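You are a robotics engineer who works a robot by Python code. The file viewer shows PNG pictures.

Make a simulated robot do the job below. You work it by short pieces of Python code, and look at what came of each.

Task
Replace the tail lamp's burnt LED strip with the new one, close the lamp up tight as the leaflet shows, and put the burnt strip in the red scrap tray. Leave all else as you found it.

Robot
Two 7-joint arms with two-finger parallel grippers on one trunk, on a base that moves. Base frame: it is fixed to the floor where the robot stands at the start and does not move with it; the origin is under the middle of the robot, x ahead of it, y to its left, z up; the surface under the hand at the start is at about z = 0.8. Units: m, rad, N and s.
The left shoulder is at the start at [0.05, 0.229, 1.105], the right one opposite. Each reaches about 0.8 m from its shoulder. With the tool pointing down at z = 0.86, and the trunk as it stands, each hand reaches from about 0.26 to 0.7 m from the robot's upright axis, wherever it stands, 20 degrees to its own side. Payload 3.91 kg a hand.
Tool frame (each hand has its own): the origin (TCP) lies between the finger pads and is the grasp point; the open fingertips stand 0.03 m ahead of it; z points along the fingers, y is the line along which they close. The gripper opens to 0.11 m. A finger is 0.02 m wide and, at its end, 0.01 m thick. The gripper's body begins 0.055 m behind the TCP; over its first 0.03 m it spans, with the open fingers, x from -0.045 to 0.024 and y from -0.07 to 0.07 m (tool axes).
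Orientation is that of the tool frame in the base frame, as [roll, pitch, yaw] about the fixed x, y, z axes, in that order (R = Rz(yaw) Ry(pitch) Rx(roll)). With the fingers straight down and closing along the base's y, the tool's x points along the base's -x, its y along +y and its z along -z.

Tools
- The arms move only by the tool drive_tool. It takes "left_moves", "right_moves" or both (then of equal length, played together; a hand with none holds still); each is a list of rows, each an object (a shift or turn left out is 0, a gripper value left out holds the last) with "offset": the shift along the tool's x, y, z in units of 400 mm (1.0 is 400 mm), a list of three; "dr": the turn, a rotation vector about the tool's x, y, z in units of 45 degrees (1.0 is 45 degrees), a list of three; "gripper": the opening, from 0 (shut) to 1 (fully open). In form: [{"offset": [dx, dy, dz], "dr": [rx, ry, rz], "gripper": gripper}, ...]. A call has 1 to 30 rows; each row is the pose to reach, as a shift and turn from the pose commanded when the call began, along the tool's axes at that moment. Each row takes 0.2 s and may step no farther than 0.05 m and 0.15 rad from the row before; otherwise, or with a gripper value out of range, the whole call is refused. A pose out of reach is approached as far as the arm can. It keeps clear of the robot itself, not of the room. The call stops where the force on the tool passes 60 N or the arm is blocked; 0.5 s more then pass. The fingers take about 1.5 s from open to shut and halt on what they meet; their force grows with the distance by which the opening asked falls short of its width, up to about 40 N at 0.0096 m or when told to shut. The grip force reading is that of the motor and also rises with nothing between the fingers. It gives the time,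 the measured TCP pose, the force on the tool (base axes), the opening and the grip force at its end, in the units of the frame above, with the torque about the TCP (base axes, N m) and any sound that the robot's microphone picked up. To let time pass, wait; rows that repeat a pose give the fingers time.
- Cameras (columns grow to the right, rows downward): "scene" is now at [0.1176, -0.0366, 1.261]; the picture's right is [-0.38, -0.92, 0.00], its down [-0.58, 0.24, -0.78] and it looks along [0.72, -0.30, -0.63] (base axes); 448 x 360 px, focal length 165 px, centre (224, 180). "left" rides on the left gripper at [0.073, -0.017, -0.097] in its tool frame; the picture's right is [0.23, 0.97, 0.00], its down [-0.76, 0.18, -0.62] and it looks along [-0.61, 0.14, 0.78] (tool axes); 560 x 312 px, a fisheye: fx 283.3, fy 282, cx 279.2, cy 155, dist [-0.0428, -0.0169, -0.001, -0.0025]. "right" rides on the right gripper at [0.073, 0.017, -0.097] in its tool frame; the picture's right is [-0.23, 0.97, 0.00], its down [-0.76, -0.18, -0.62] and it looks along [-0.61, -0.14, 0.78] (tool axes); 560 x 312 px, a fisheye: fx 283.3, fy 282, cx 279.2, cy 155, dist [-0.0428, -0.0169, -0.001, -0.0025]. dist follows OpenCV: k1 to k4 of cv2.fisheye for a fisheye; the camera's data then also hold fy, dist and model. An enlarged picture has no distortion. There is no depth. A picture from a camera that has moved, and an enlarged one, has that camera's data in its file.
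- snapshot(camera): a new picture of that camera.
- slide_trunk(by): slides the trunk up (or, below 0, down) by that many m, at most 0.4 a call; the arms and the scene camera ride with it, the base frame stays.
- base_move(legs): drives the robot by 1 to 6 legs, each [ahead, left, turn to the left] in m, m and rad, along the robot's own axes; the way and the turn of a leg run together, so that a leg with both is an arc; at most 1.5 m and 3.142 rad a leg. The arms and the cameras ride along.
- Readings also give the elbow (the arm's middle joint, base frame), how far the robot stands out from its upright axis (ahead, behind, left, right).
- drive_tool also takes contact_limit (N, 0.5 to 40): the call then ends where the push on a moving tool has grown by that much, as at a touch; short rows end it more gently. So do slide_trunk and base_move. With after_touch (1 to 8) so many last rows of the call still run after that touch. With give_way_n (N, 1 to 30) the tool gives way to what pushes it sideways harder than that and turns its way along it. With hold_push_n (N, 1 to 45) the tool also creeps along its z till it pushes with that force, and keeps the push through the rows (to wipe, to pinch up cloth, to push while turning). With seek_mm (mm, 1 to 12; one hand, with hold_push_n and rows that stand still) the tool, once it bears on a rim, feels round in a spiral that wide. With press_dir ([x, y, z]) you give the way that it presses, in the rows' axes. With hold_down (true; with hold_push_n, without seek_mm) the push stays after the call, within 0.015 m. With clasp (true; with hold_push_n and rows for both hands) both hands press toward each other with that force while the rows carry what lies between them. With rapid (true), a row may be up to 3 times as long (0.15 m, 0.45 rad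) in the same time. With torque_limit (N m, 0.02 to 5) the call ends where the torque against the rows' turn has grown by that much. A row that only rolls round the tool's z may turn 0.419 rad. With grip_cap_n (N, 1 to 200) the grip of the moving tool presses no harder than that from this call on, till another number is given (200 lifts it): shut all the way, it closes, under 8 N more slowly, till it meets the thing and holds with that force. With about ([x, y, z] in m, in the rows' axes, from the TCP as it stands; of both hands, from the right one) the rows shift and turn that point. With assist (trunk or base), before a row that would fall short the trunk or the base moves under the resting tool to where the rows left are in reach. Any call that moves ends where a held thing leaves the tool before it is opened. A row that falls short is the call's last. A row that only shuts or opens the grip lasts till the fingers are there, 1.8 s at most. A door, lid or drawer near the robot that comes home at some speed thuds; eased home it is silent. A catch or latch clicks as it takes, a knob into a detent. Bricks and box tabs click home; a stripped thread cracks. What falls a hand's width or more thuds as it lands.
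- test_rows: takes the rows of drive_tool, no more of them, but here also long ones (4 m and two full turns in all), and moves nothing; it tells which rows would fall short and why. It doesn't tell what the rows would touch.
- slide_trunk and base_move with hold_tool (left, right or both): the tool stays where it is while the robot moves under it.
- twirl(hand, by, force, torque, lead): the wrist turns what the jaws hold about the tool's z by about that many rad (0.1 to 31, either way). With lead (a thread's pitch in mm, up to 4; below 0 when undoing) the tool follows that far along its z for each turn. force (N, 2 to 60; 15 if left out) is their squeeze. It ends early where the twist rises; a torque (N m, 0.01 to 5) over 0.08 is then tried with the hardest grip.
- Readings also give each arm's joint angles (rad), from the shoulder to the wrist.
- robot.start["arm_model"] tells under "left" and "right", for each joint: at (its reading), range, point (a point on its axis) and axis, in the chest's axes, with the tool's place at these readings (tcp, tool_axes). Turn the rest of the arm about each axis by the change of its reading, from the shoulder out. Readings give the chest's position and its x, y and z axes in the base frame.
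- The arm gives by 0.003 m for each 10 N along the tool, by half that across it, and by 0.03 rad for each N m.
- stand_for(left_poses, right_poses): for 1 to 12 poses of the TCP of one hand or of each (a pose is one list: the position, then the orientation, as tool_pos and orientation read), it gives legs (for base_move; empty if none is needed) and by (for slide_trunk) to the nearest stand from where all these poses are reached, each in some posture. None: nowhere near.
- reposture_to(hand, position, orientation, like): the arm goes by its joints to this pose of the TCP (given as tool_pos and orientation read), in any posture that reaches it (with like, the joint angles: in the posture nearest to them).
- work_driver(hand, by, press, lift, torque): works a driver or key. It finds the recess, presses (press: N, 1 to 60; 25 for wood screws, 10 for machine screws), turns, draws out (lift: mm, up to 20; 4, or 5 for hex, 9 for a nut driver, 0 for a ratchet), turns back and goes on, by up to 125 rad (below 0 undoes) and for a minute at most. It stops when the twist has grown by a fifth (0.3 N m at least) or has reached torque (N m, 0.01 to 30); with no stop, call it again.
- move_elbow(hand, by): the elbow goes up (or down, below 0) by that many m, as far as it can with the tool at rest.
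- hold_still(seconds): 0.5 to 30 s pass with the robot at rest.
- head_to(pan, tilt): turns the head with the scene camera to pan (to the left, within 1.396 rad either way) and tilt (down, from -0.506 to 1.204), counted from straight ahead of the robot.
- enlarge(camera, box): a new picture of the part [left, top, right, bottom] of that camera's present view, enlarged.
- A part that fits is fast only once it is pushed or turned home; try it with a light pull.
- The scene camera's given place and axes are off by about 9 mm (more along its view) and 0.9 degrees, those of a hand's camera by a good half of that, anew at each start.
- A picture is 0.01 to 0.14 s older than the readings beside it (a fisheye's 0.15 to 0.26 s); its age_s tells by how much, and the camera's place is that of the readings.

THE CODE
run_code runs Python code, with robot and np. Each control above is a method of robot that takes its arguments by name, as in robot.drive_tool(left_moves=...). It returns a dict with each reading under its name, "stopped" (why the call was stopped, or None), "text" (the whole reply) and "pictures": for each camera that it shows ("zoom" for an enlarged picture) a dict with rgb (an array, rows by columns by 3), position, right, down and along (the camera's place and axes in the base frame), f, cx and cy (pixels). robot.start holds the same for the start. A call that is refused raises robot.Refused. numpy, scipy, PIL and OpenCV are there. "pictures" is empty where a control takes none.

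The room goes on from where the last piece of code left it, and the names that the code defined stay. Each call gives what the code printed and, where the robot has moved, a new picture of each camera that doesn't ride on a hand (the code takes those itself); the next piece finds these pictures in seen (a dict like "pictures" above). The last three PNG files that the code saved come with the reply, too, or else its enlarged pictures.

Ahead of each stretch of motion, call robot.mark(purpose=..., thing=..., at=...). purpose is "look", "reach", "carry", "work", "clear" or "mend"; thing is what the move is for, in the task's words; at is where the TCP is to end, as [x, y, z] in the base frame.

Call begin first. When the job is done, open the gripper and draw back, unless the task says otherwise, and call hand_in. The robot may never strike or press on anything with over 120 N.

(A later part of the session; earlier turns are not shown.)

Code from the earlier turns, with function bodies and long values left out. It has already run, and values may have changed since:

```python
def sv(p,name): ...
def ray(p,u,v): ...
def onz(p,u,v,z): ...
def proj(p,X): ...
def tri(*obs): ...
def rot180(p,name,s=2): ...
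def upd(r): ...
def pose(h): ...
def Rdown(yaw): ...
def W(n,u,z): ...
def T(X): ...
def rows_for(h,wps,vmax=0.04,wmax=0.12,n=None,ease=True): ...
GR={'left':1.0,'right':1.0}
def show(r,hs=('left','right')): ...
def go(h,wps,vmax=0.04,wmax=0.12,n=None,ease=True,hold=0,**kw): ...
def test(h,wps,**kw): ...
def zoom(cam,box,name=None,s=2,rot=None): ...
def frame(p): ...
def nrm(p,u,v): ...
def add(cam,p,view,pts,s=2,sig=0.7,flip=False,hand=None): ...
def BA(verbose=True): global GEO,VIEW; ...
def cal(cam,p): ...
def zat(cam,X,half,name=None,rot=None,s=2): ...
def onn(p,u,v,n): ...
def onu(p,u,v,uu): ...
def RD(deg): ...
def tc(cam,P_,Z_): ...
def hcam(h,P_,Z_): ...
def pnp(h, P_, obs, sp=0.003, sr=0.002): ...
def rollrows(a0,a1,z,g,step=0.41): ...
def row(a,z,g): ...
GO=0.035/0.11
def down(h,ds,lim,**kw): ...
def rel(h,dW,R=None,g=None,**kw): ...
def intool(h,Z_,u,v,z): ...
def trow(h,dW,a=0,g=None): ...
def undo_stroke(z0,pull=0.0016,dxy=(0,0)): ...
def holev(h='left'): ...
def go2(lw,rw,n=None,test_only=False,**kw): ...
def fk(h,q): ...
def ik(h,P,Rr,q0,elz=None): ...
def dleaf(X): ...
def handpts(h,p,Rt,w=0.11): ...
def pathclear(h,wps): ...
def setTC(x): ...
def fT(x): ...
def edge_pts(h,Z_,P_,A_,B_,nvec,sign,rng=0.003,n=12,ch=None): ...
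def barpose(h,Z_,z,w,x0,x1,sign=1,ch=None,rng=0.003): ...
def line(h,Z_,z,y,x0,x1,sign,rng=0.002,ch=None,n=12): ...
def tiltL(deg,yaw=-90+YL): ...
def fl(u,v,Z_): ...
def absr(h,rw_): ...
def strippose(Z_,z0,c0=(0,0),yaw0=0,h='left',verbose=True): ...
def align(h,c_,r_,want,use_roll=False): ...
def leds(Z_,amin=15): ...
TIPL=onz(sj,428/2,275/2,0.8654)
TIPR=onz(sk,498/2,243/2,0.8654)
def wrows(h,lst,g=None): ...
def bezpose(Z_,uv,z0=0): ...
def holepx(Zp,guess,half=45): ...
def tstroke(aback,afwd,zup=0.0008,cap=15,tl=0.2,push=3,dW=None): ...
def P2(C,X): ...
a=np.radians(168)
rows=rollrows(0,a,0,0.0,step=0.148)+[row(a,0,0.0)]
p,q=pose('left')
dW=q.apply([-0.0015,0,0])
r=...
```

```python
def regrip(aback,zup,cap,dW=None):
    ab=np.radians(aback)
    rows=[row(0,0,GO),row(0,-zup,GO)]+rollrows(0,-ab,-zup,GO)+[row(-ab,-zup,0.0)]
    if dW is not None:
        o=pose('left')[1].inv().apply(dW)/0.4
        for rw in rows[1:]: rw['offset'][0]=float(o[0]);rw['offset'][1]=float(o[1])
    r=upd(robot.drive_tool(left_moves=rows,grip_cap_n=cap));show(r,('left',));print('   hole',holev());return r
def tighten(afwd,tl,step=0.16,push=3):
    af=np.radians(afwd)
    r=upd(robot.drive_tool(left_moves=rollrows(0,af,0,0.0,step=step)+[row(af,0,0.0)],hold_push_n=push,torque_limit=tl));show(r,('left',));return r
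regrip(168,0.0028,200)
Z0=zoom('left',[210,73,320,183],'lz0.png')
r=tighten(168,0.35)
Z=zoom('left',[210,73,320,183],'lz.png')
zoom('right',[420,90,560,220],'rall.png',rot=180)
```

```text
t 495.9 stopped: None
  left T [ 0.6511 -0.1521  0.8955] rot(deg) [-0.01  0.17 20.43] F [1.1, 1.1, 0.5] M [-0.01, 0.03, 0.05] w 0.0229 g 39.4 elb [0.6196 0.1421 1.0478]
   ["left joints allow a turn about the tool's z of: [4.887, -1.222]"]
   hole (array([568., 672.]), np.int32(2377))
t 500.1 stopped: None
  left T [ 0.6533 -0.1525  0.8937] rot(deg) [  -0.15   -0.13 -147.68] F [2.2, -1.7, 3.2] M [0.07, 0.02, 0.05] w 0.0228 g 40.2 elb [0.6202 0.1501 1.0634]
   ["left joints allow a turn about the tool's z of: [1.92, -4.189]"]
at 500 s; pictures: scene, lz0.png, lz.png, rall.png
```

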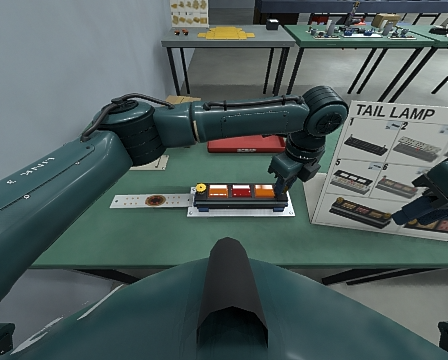

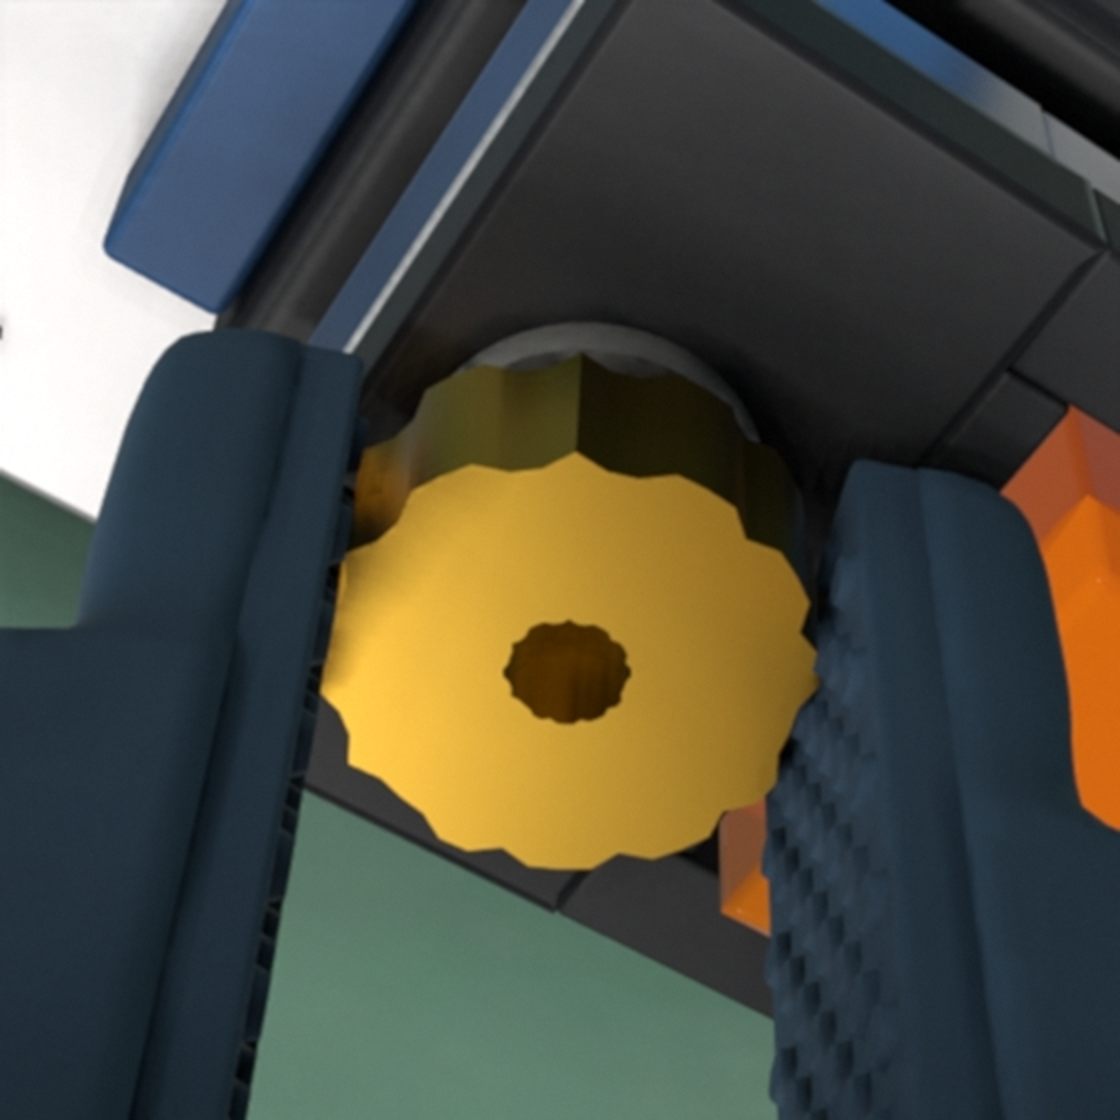

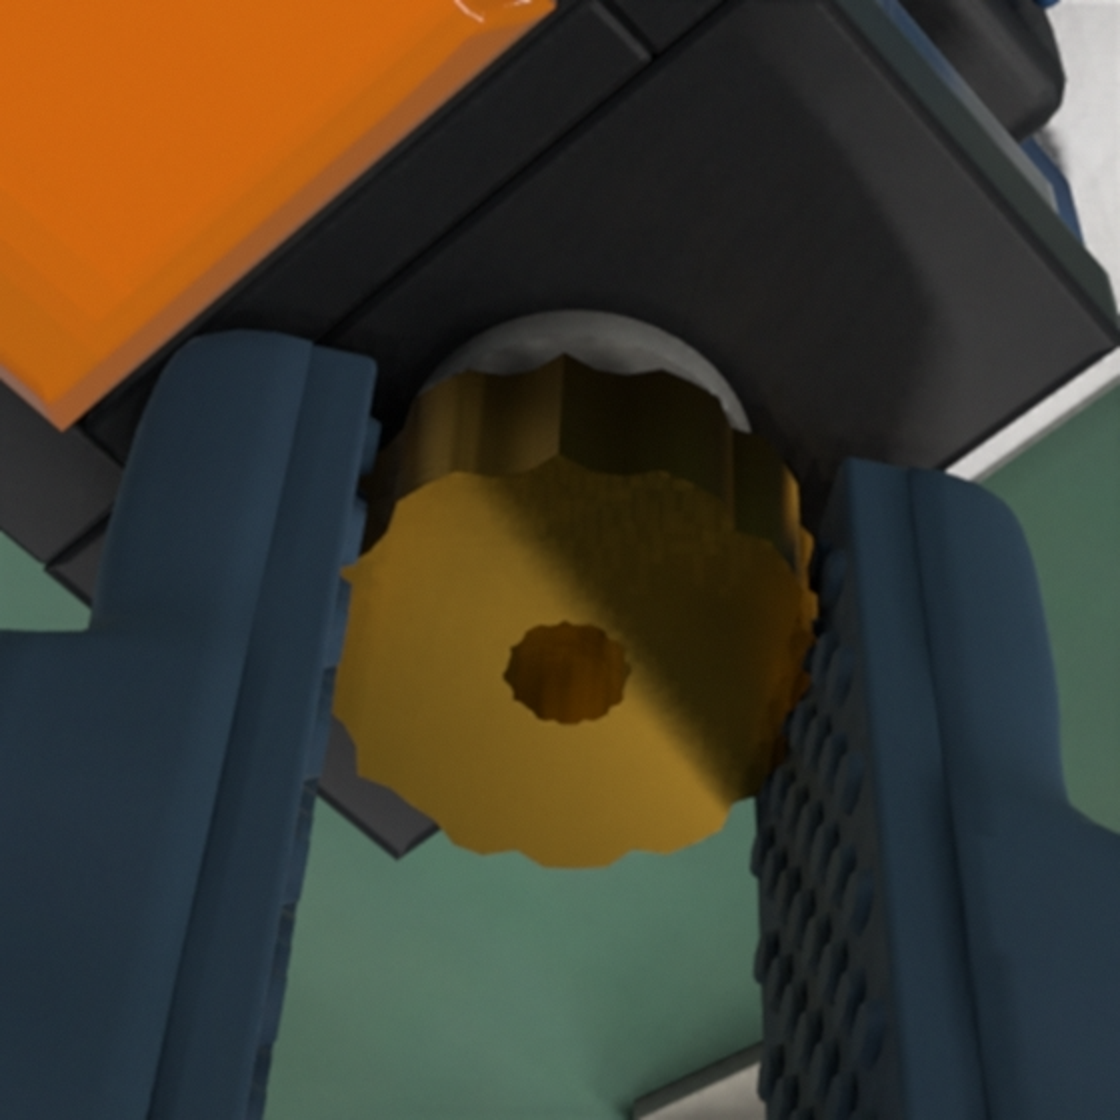

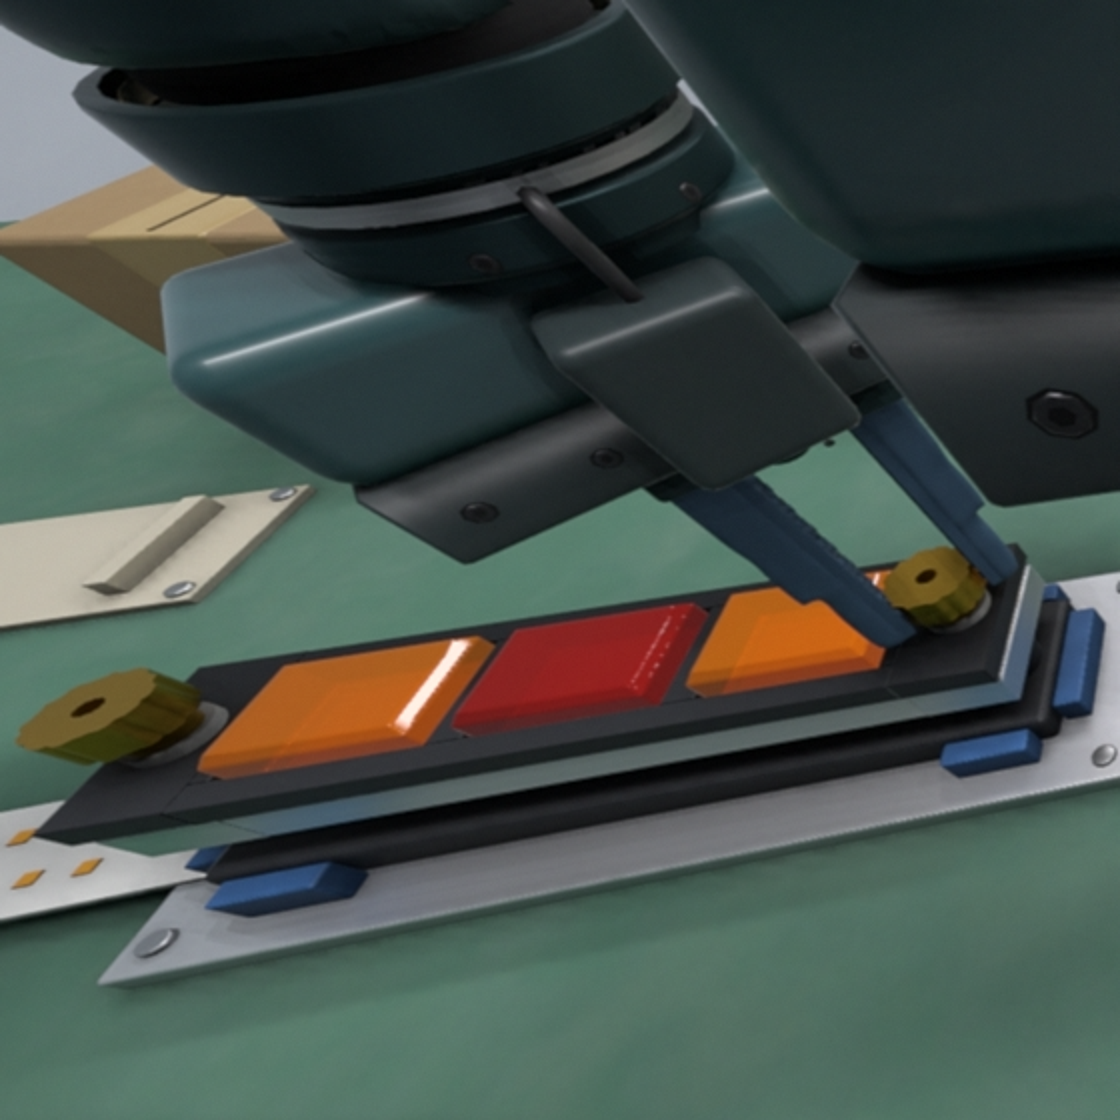

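```python
regrip(168,0.0014,200)
Z0=zoom('left',[210,73,320,183],'lz0.png')
r=tighten(168,0.35)
Z=zoom('left',[210,73,320,183],'lz.png')
zoom('right',[420,90,560,220],'rall.png',rot=180)
```

```text
t 503.7 stopped: None
  left T [ 0.6535 -0.1527  0.8939] rot(deg) [-0.    0.35 20.49] F [1.2, -0.5, -0.4] M [0.02, 0.05, 0.02] w 0.0241 g 39.9 elb [0.6147 0.1438 1.0381]
   ["left joints allow a turn about the tool's z of: [4.887, -1.222]"]
   hole (array([571., 653.]), np.int32(2431))
t 508.0 stopped: None
  left T [ 0.6508 -0.1519  0.8939] rot(deg) [  -0.54    0.27 -147.8 ] F [-1.8, 0.5, 3.0] M [0.02, -0.02, 0.16] w 0.024 g 40.4 elb [0.6203 0.1484 1.0618]
   ["left joints allow a turn about the tool's z of: [1.92, -4.189]"]
at 508 s; pictures: scene, lz0.png, lz.png, rall.png
```

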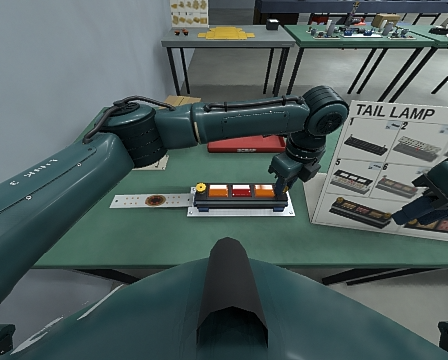

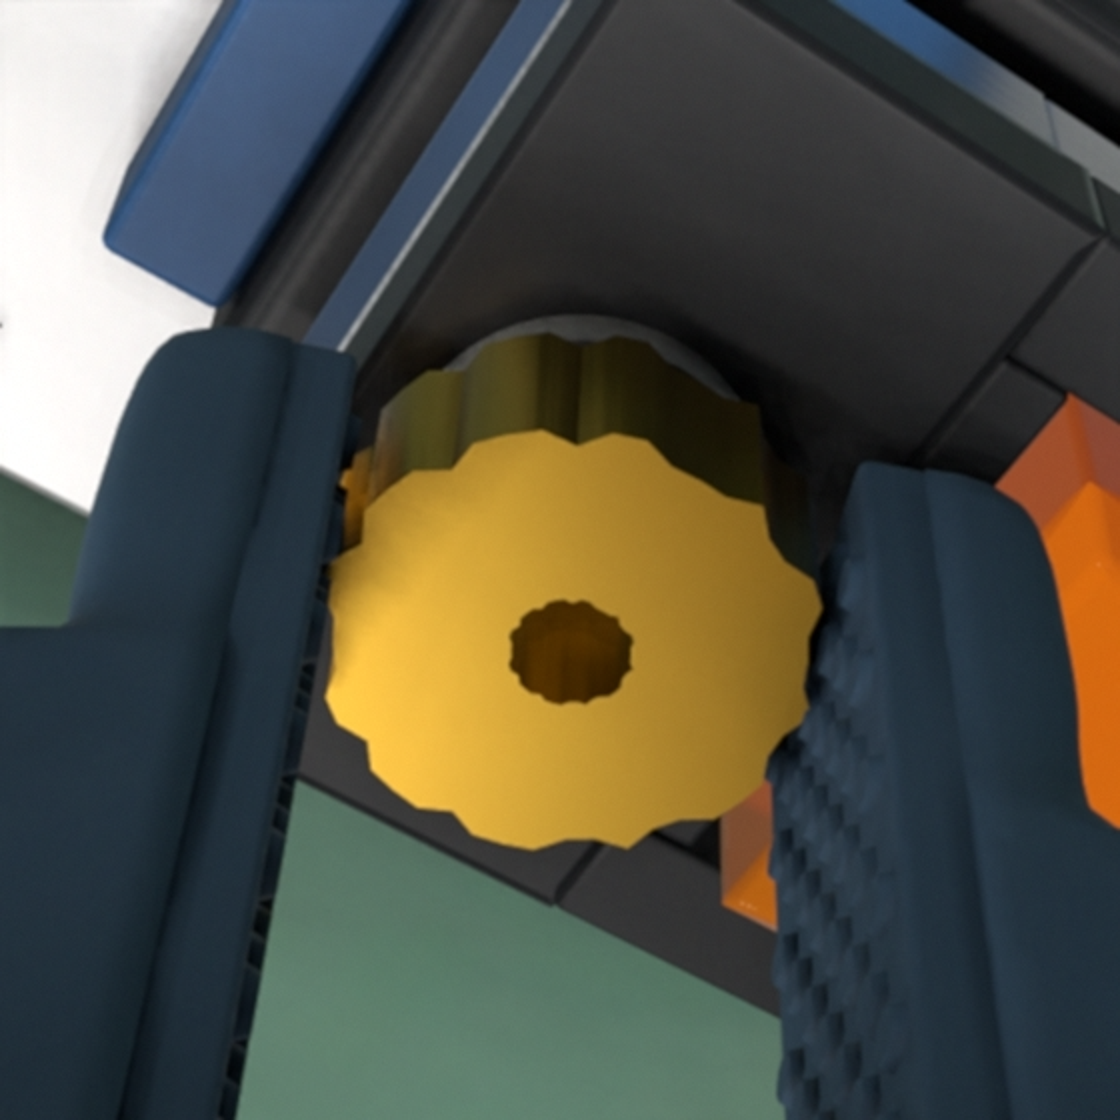

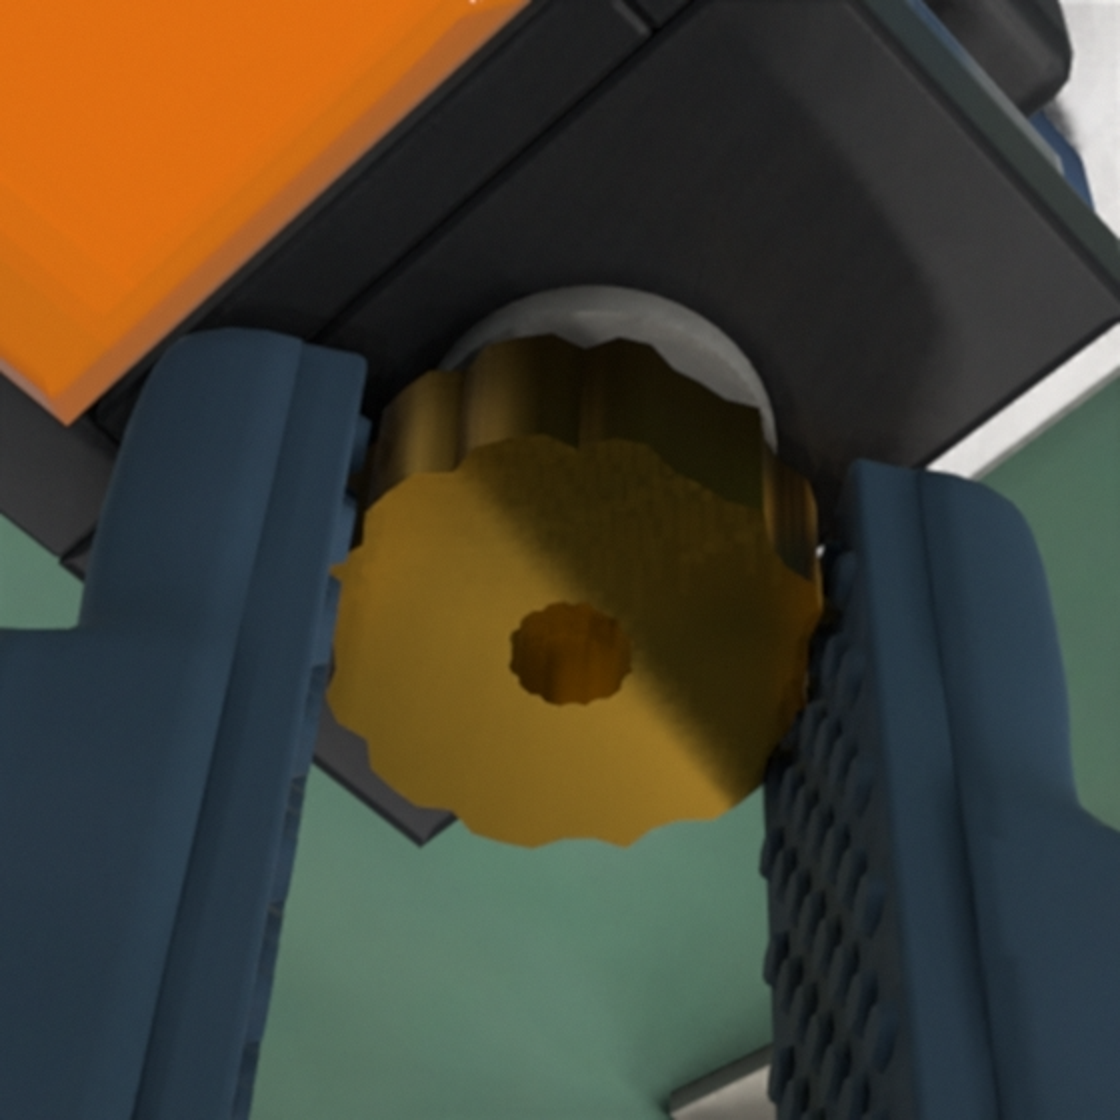

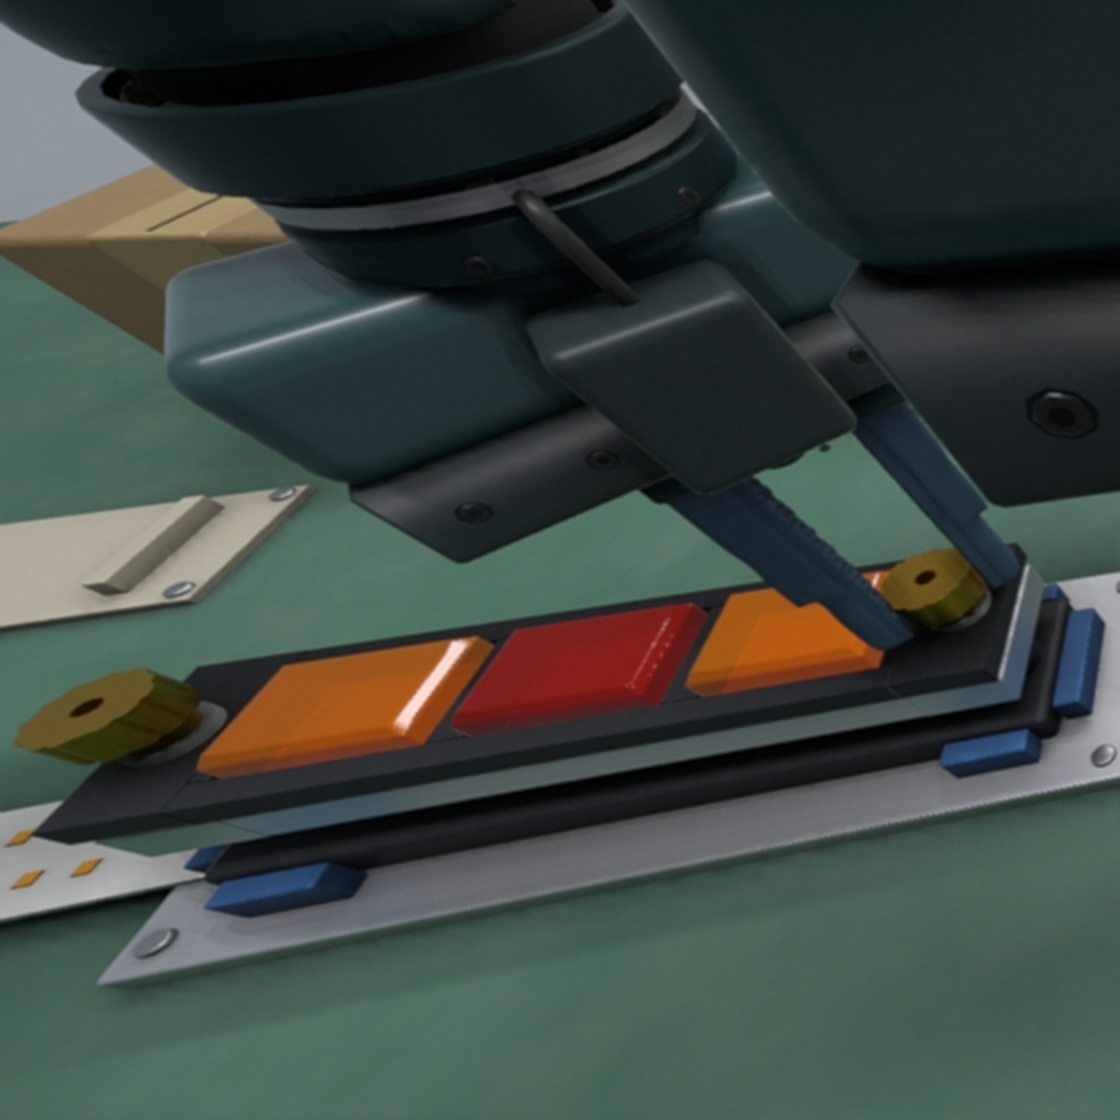

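```python
regrip(168,0.0012,200)
Z0=zoom('left',[210,73,320,183],'lz0.png')
r=tighten(168,0.5,step=0.12)
Z=zoom('left',[210,73,320,183],'lz.png')
zoom('right',[420,90,560,220],'rall.png',rot=180)
```

```text
t 511.1 stopped: None
  left T [ 0.652  -0.1527  0.8942] rot(deg) [-0.07  0.29 20.55] F [0.9, -1.3, 0.8] M [-0.01, -0.01, 0.06] w 0.0249 g 40.4 elb [0.6168 0.1432 1.0406]
   ["left joints allow a turn about the tool's z of: [4.887, -1.222]"]
   hole (array([572., 660.]), np.int32(2407))
t 515.8 stopped: stopped in row 21 (left hand): the torque grew by the amount asked; the commanded pose is now the measured one
  left T [ 0.6506 -0.1523  0.8937] rot(deg) [  -0.14   -0.01 -109.87] F [0.7, 0.4, -0.5] M [0.01, 0.0, -0.05] w 0.0235 g 40.3 elb [0.6199 0.1457 1.0566]
   ["left joints allow a turn about the tool's z of: [2.618, -3.491]", 'stopped in row 21 (left hand): the torque grew by the amount asked; the commanded pose is now the measured one']
at 516 s; pictures: scene, lz0.png, lz.png, rall.png
```

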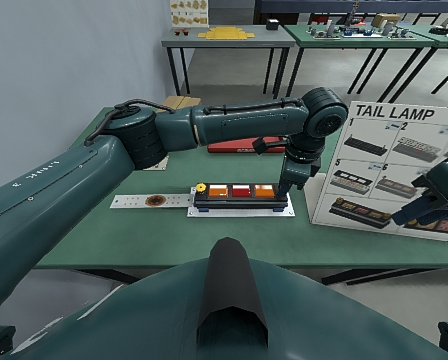

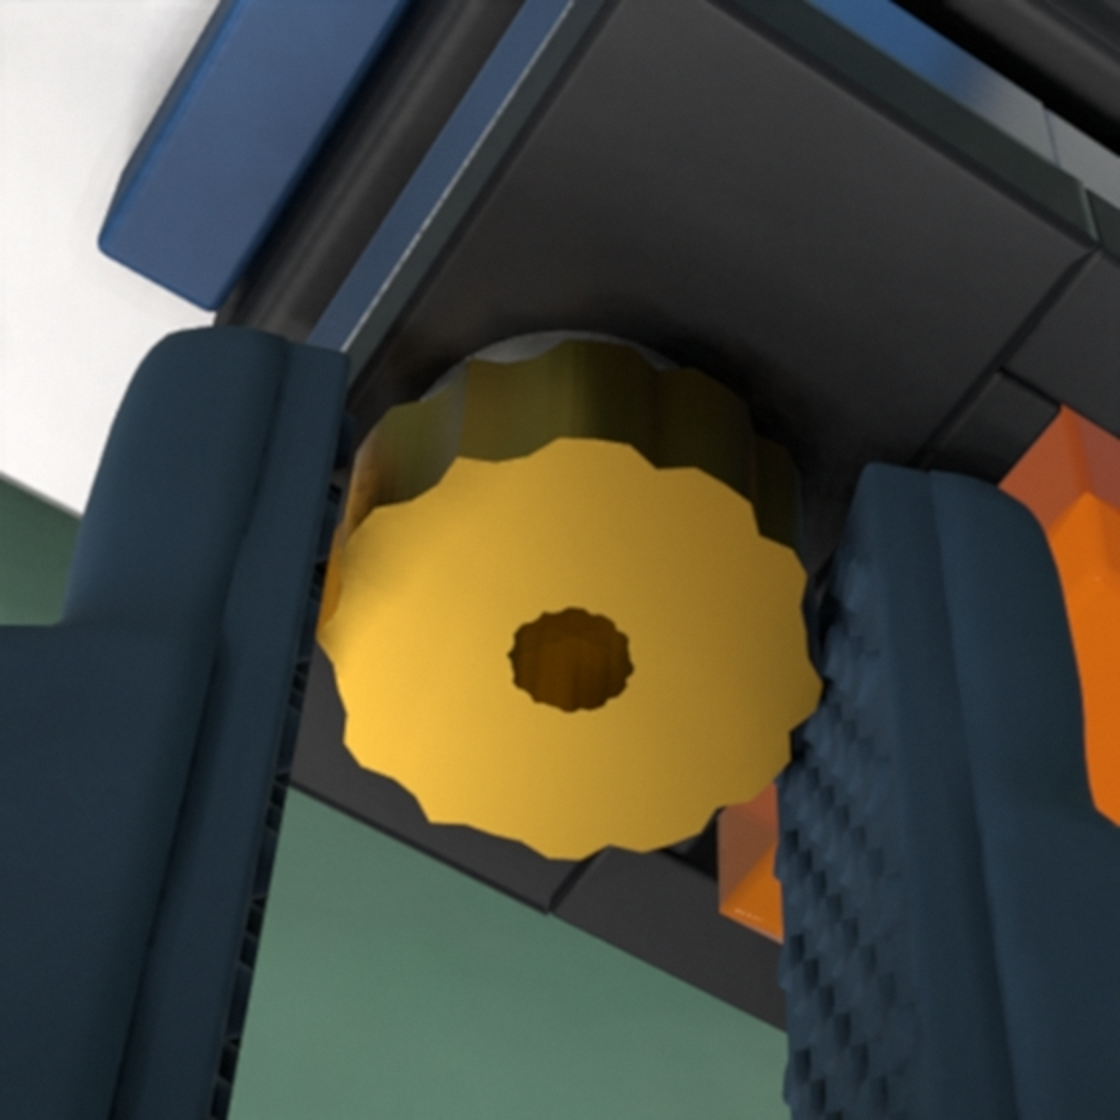

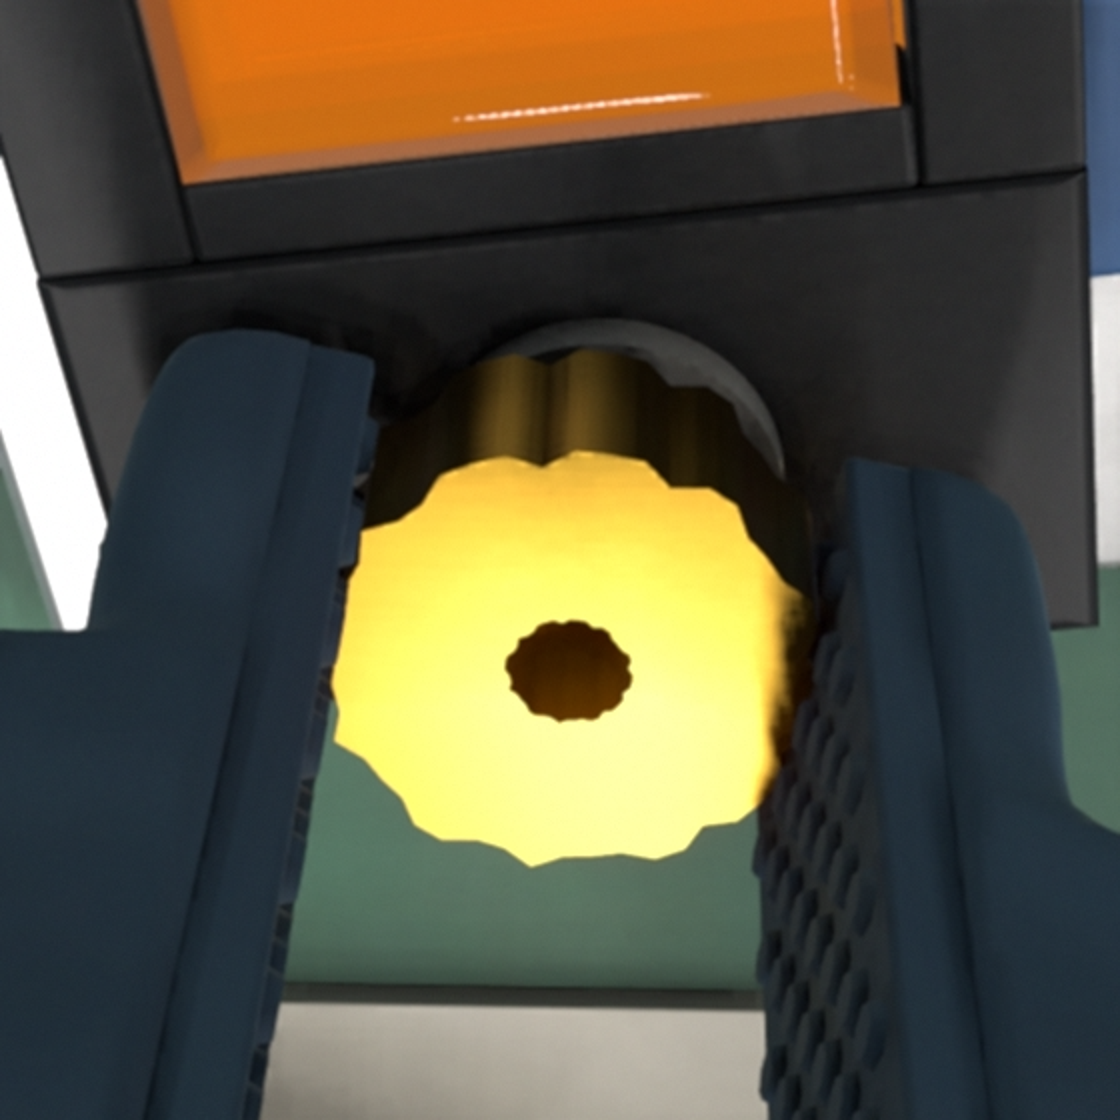

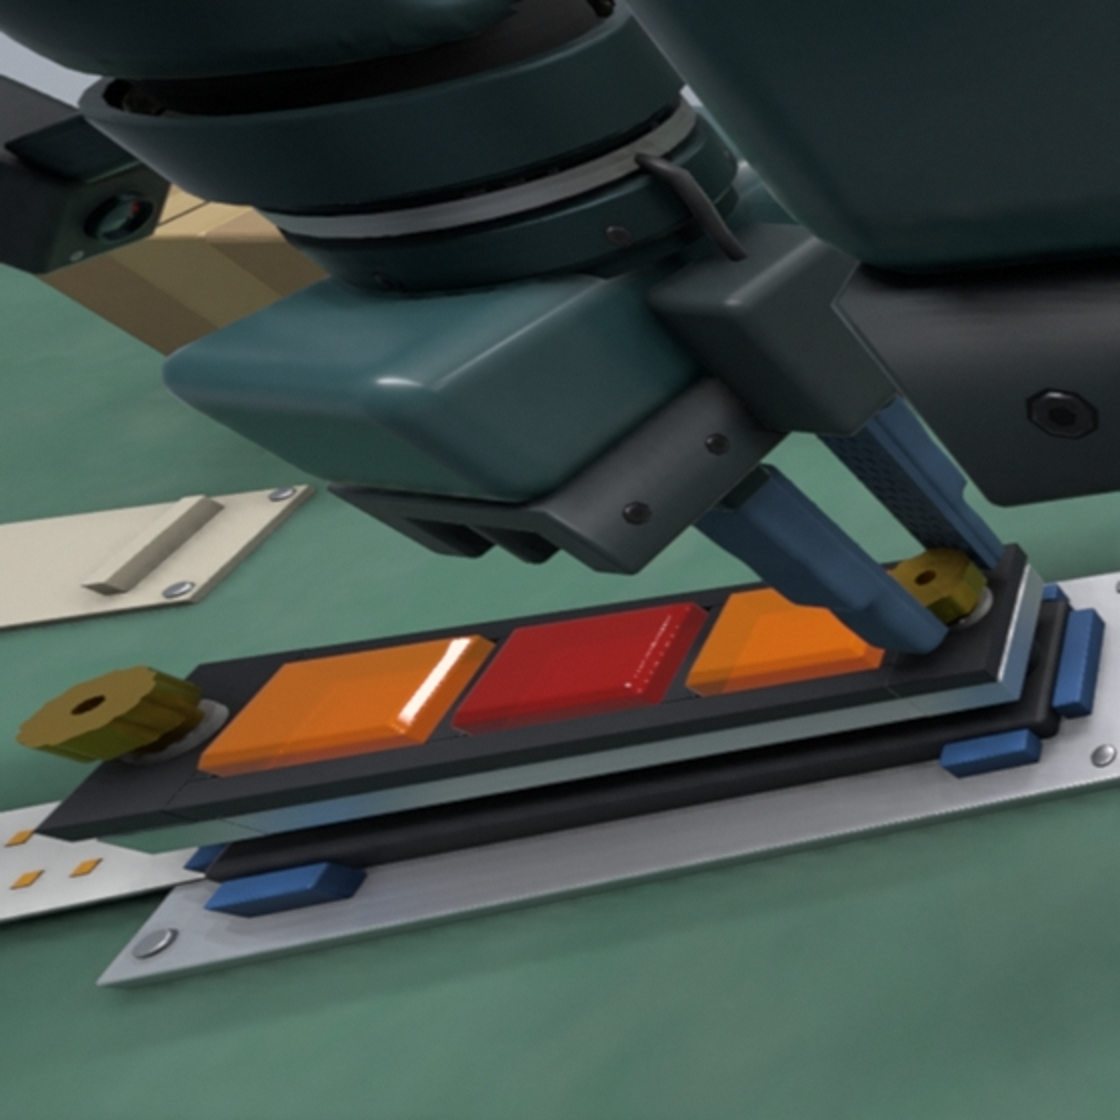

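```python
p,q=pose('left')
robot.mark(purpose='clear',thing='right thumb nut',at=list(map(float,p+[0,0,0.02])))
r=upd(robot.drive_tool(left_moves=[row(0,0,GO),row(0,-0.008,GO),row(-0.08,-0.02,GO)]));GR['left']=GO;show(r,('left',))
tgt=W(0.6512,0.0630,0.9135)
wps=[(W(0.652,-0.12,0.922),RD(-80),None),(W(0.6515,0.03,0.922),RD(5),None),(tgt,RD(20),None)]
print(pathclear('left',wps))
robot.mark(purpose='reach',thing='left thumb nut',at=list(map(float,W(0.6512,0.063,0.896))))
r=go('left',wps,wmax=0.125)
Z=zoom('left',[210,50,340,180],'lz.png')
Sz=zat('scene',TIPR+[0,0,0.005],18,'sz.png')
Rz=zat('right',TIPR+[0,0,0.01],30,'rz.png',rot=180)
```

```text
t 517.1 stopped: None
  left T [ 0.6521 -0.1522  0.9139] rot(deg) [  -0.23   -0.14 -104.94] F [-0.1, 0.6, -1.2] M [0.07, 0.0, 0.0] w 0.0354 g 0.1 elb [0.6231 0.143  1.0662]
   ["left joints allow a turn about the tool's z of: [2.618, -3.316]"]
0.06
t 521.7 stopped: None
  left T [0.6517 0.0637 0.914 ] rot(deg) [ 0.02 -0.12 19.86] F [0.5, -0.2, -0.3] M [-0.03, -0.01, 0.0] w 0.0354 g 0.1 elb [0.6064 0.3571 1.0604]
   ["left joints allow a turn about the tool's z of: [4.712, -1.222]"]
at 522 s; pictures: scene, lz.png, sz.png, rz.png
```

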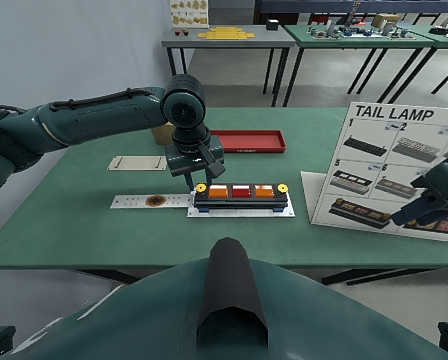

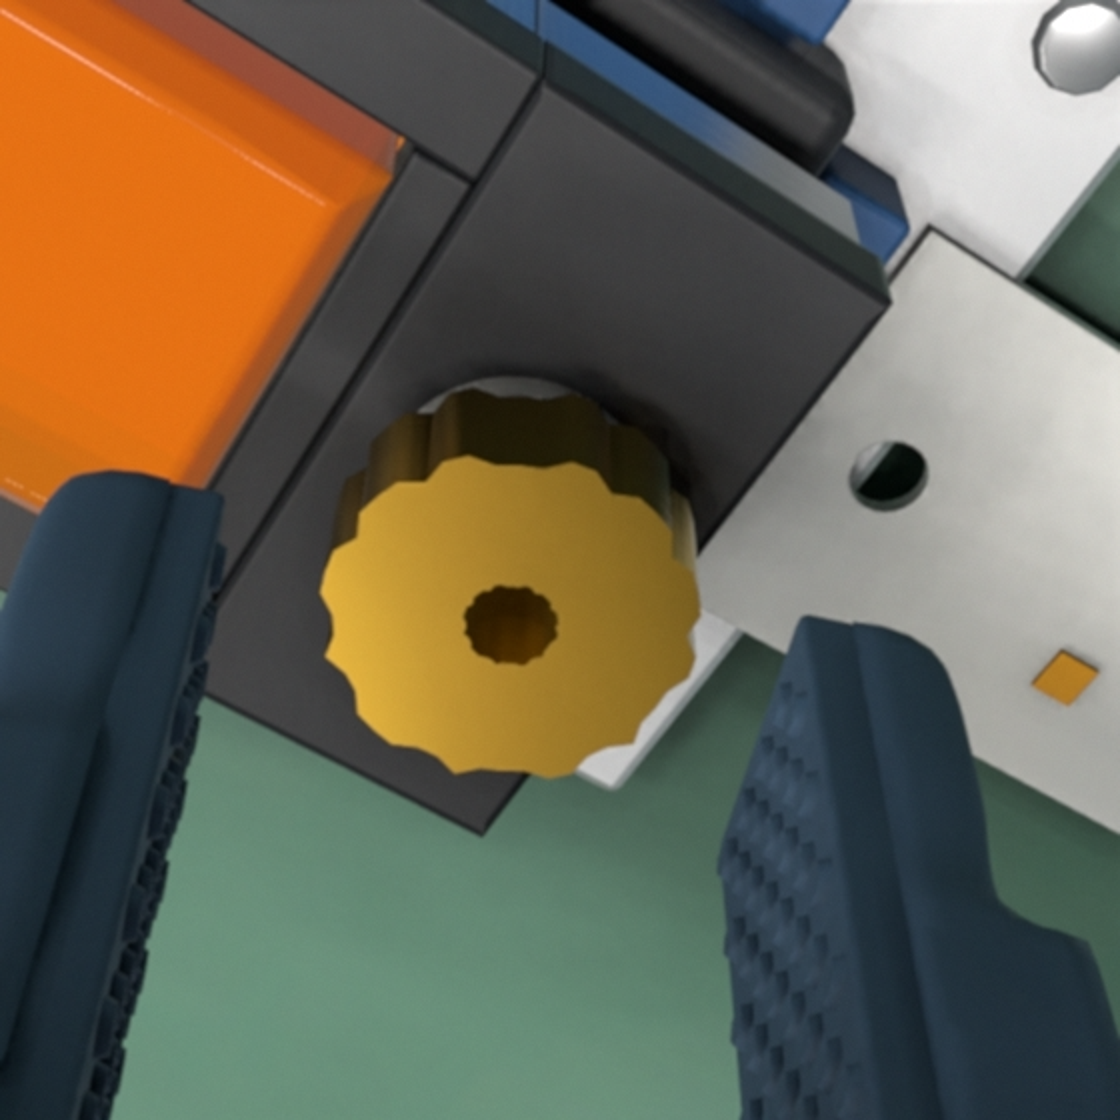

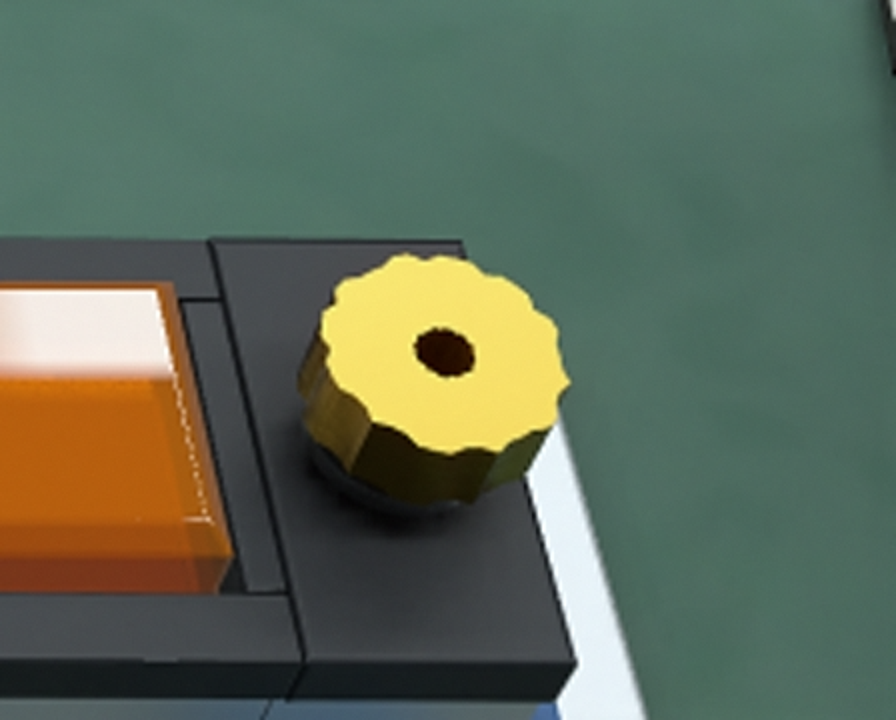

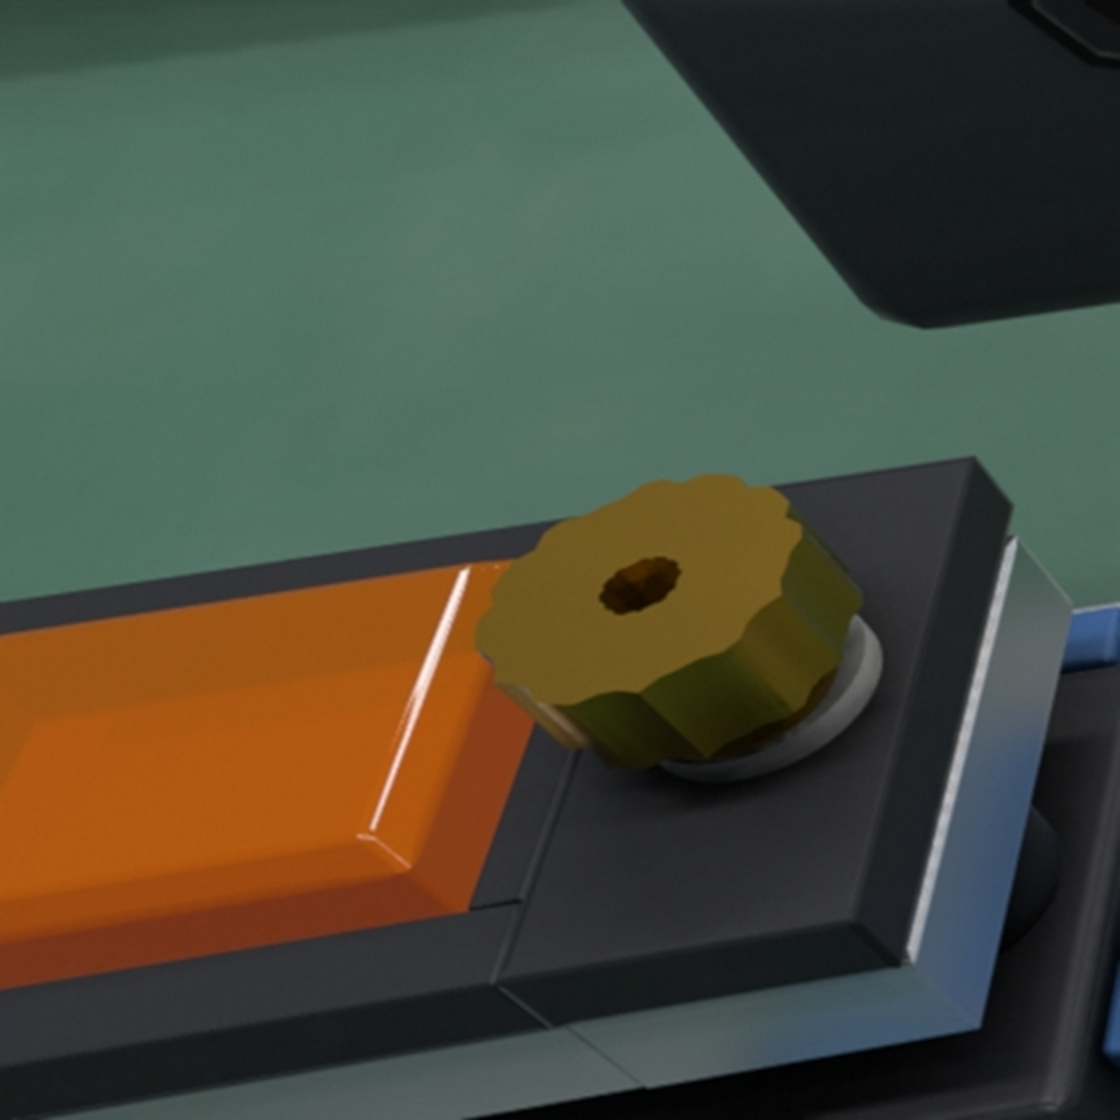

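```python
p,q=pose('left')
print('right nut top',T(tri([(cal('scene',Sz),445/2,352/2),(cal('right',Rz),(1120-640)/2,(1120-585)/2)])[0]) if False else '')
c=intool('left',Z,511,625,p[2]-0.8755);print(c)
d=c-np.array([-0.0002,0,0.021])
rows=[{'offset':[d[0]/0.4,d[1]/0.4,f*d[2]/0.4],'gripper':GO} for f in (0.3,0.7,1.0)]
r=upd(robot.drive_tool(left_moves=rows));show(r,('left',));hv=holev();print(hv)
Z=zoom('left',[210,73,320,183],'lz.png')
```

```text
right nut top 
[-0.0005  0.0015  0.0385]
t 522.7 stopped: None
  left T [0.6508 0.0643 0.897 ] rot(deg) [ 0.08 -0.12 19.74] F [0.2, -1.2, 0.6] M [-0.01, -0.02, -0.01] w 0.0354 g 0.0 elb [0.6012 0.3591 1.0536]
   ["left joints allow a turn about the tool's z of: [4.712, -1.222]"]
(array([559., 641.]), np.int32(2332))
at 523 s; pictures: scene, lz.png
```

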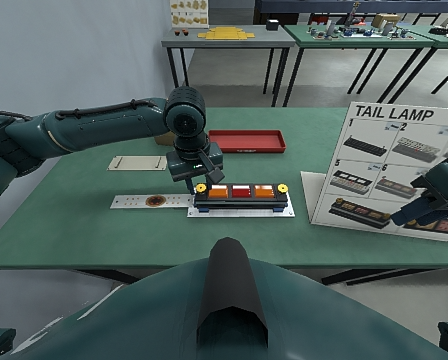

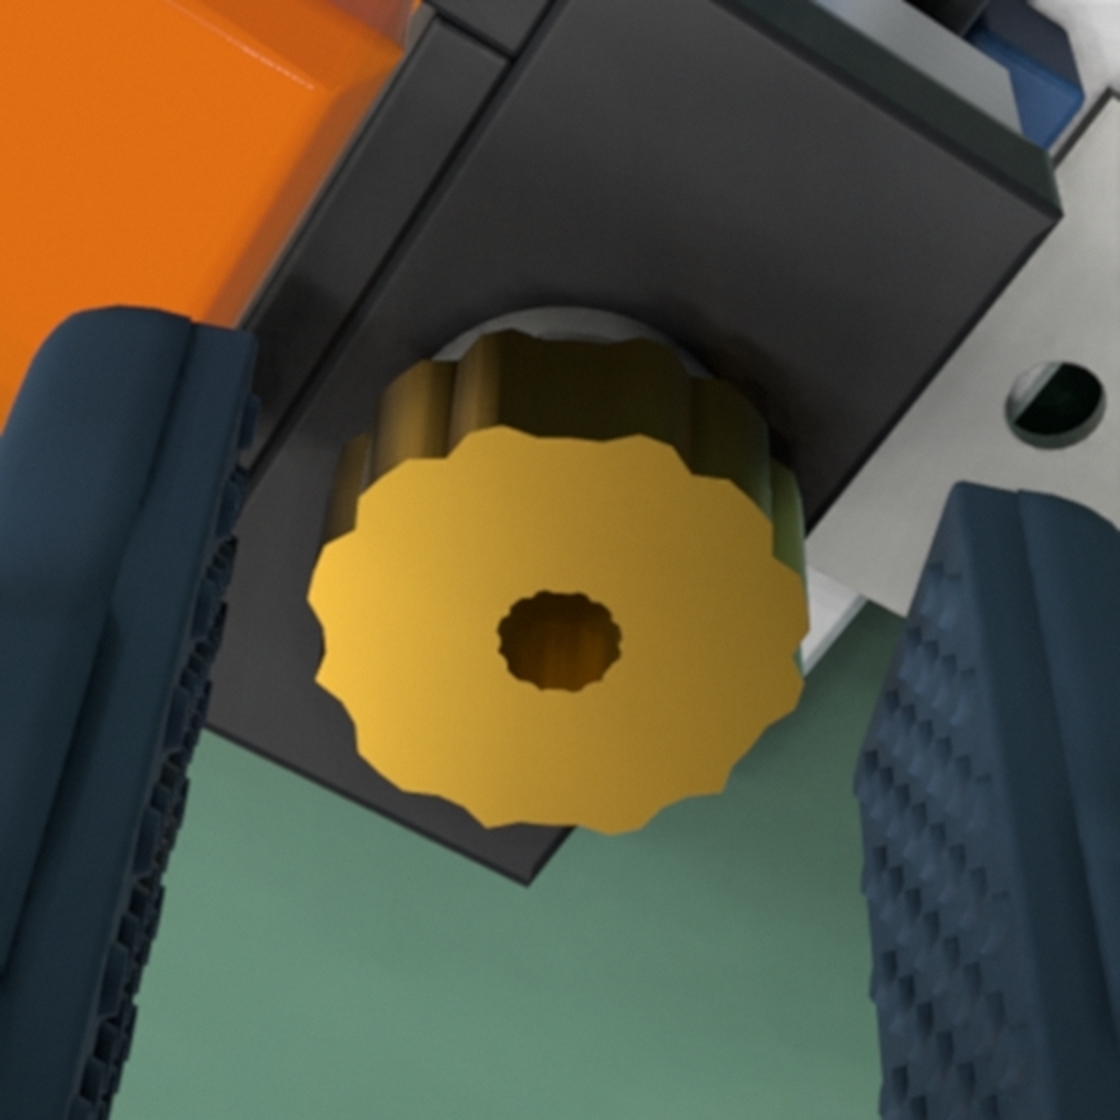

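```python
X,res=tri((cal('scene',Sz),445/2,352/2),(cal('right',Rz),(1120-640)/2,(1120-585)/2));print('right nut top',T(X),res)
c=intool('left',Z,559,641,0.0215);d=c-np.array([-0.0001,0,0.021]);print(c,d);o=list(map(float,d/0.4))
r=upd(robot.drive_tool(left_moves=[{'offset':o,'gripper':GO},{'offset':o,'gripper':0.0}],grip_cap_n=200));GR['left']=0.0;show(r,('left',));print(holev())
robot.mark(purpose='work',thing='left thumb nut',at=list(map(float,W(0.6512,0.0632,0.894))))
r=tighten(260,0.5,step=0.25)
Z=zoom('left',[210,73,320,183],'lz.png')
zoom('right',[420,90,560,220],'rall.png',rot=180)
```

```text
right nut top [ 0.6527 -0.1525  0.8729] [array([-0.4,  2.4]), array([-0. ,  2.9])]
[ 0.0006 -0.0007  0.0215] [ 0.0007 -0.0007  0.0005]
t 523.6 stopped: None
  left T [0.6509 0.064  0.8971] rot(deg) [-0.04 -0.05 19.92] F [0.4, 0.0, 2.0] M [0.06, 0.01, 0.03] w 0.024 g 40.4 elb [0.6017 0.3583 1.0503]
   ["left joints allow a turn about the tool's z of: [4.712, -1.222]"]
(array([570., 661.]), np.int32(2391))
t 527.9 stopped: None
  left T [0.6512 0.0646 0.8957] rot(deg) [ -0.03  -0.22 119.78] F [0.4, -0.8, 3.0] M [0.02, -0.01, 0.09] w 0.024 g 40.0 elb [0.6018 0.36   1.0707]
   ["left joints allow a turn about the tool's z of: [0.175, -5.76]"]
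at 528 s; pictures: scene, lz.png, rall.png
```

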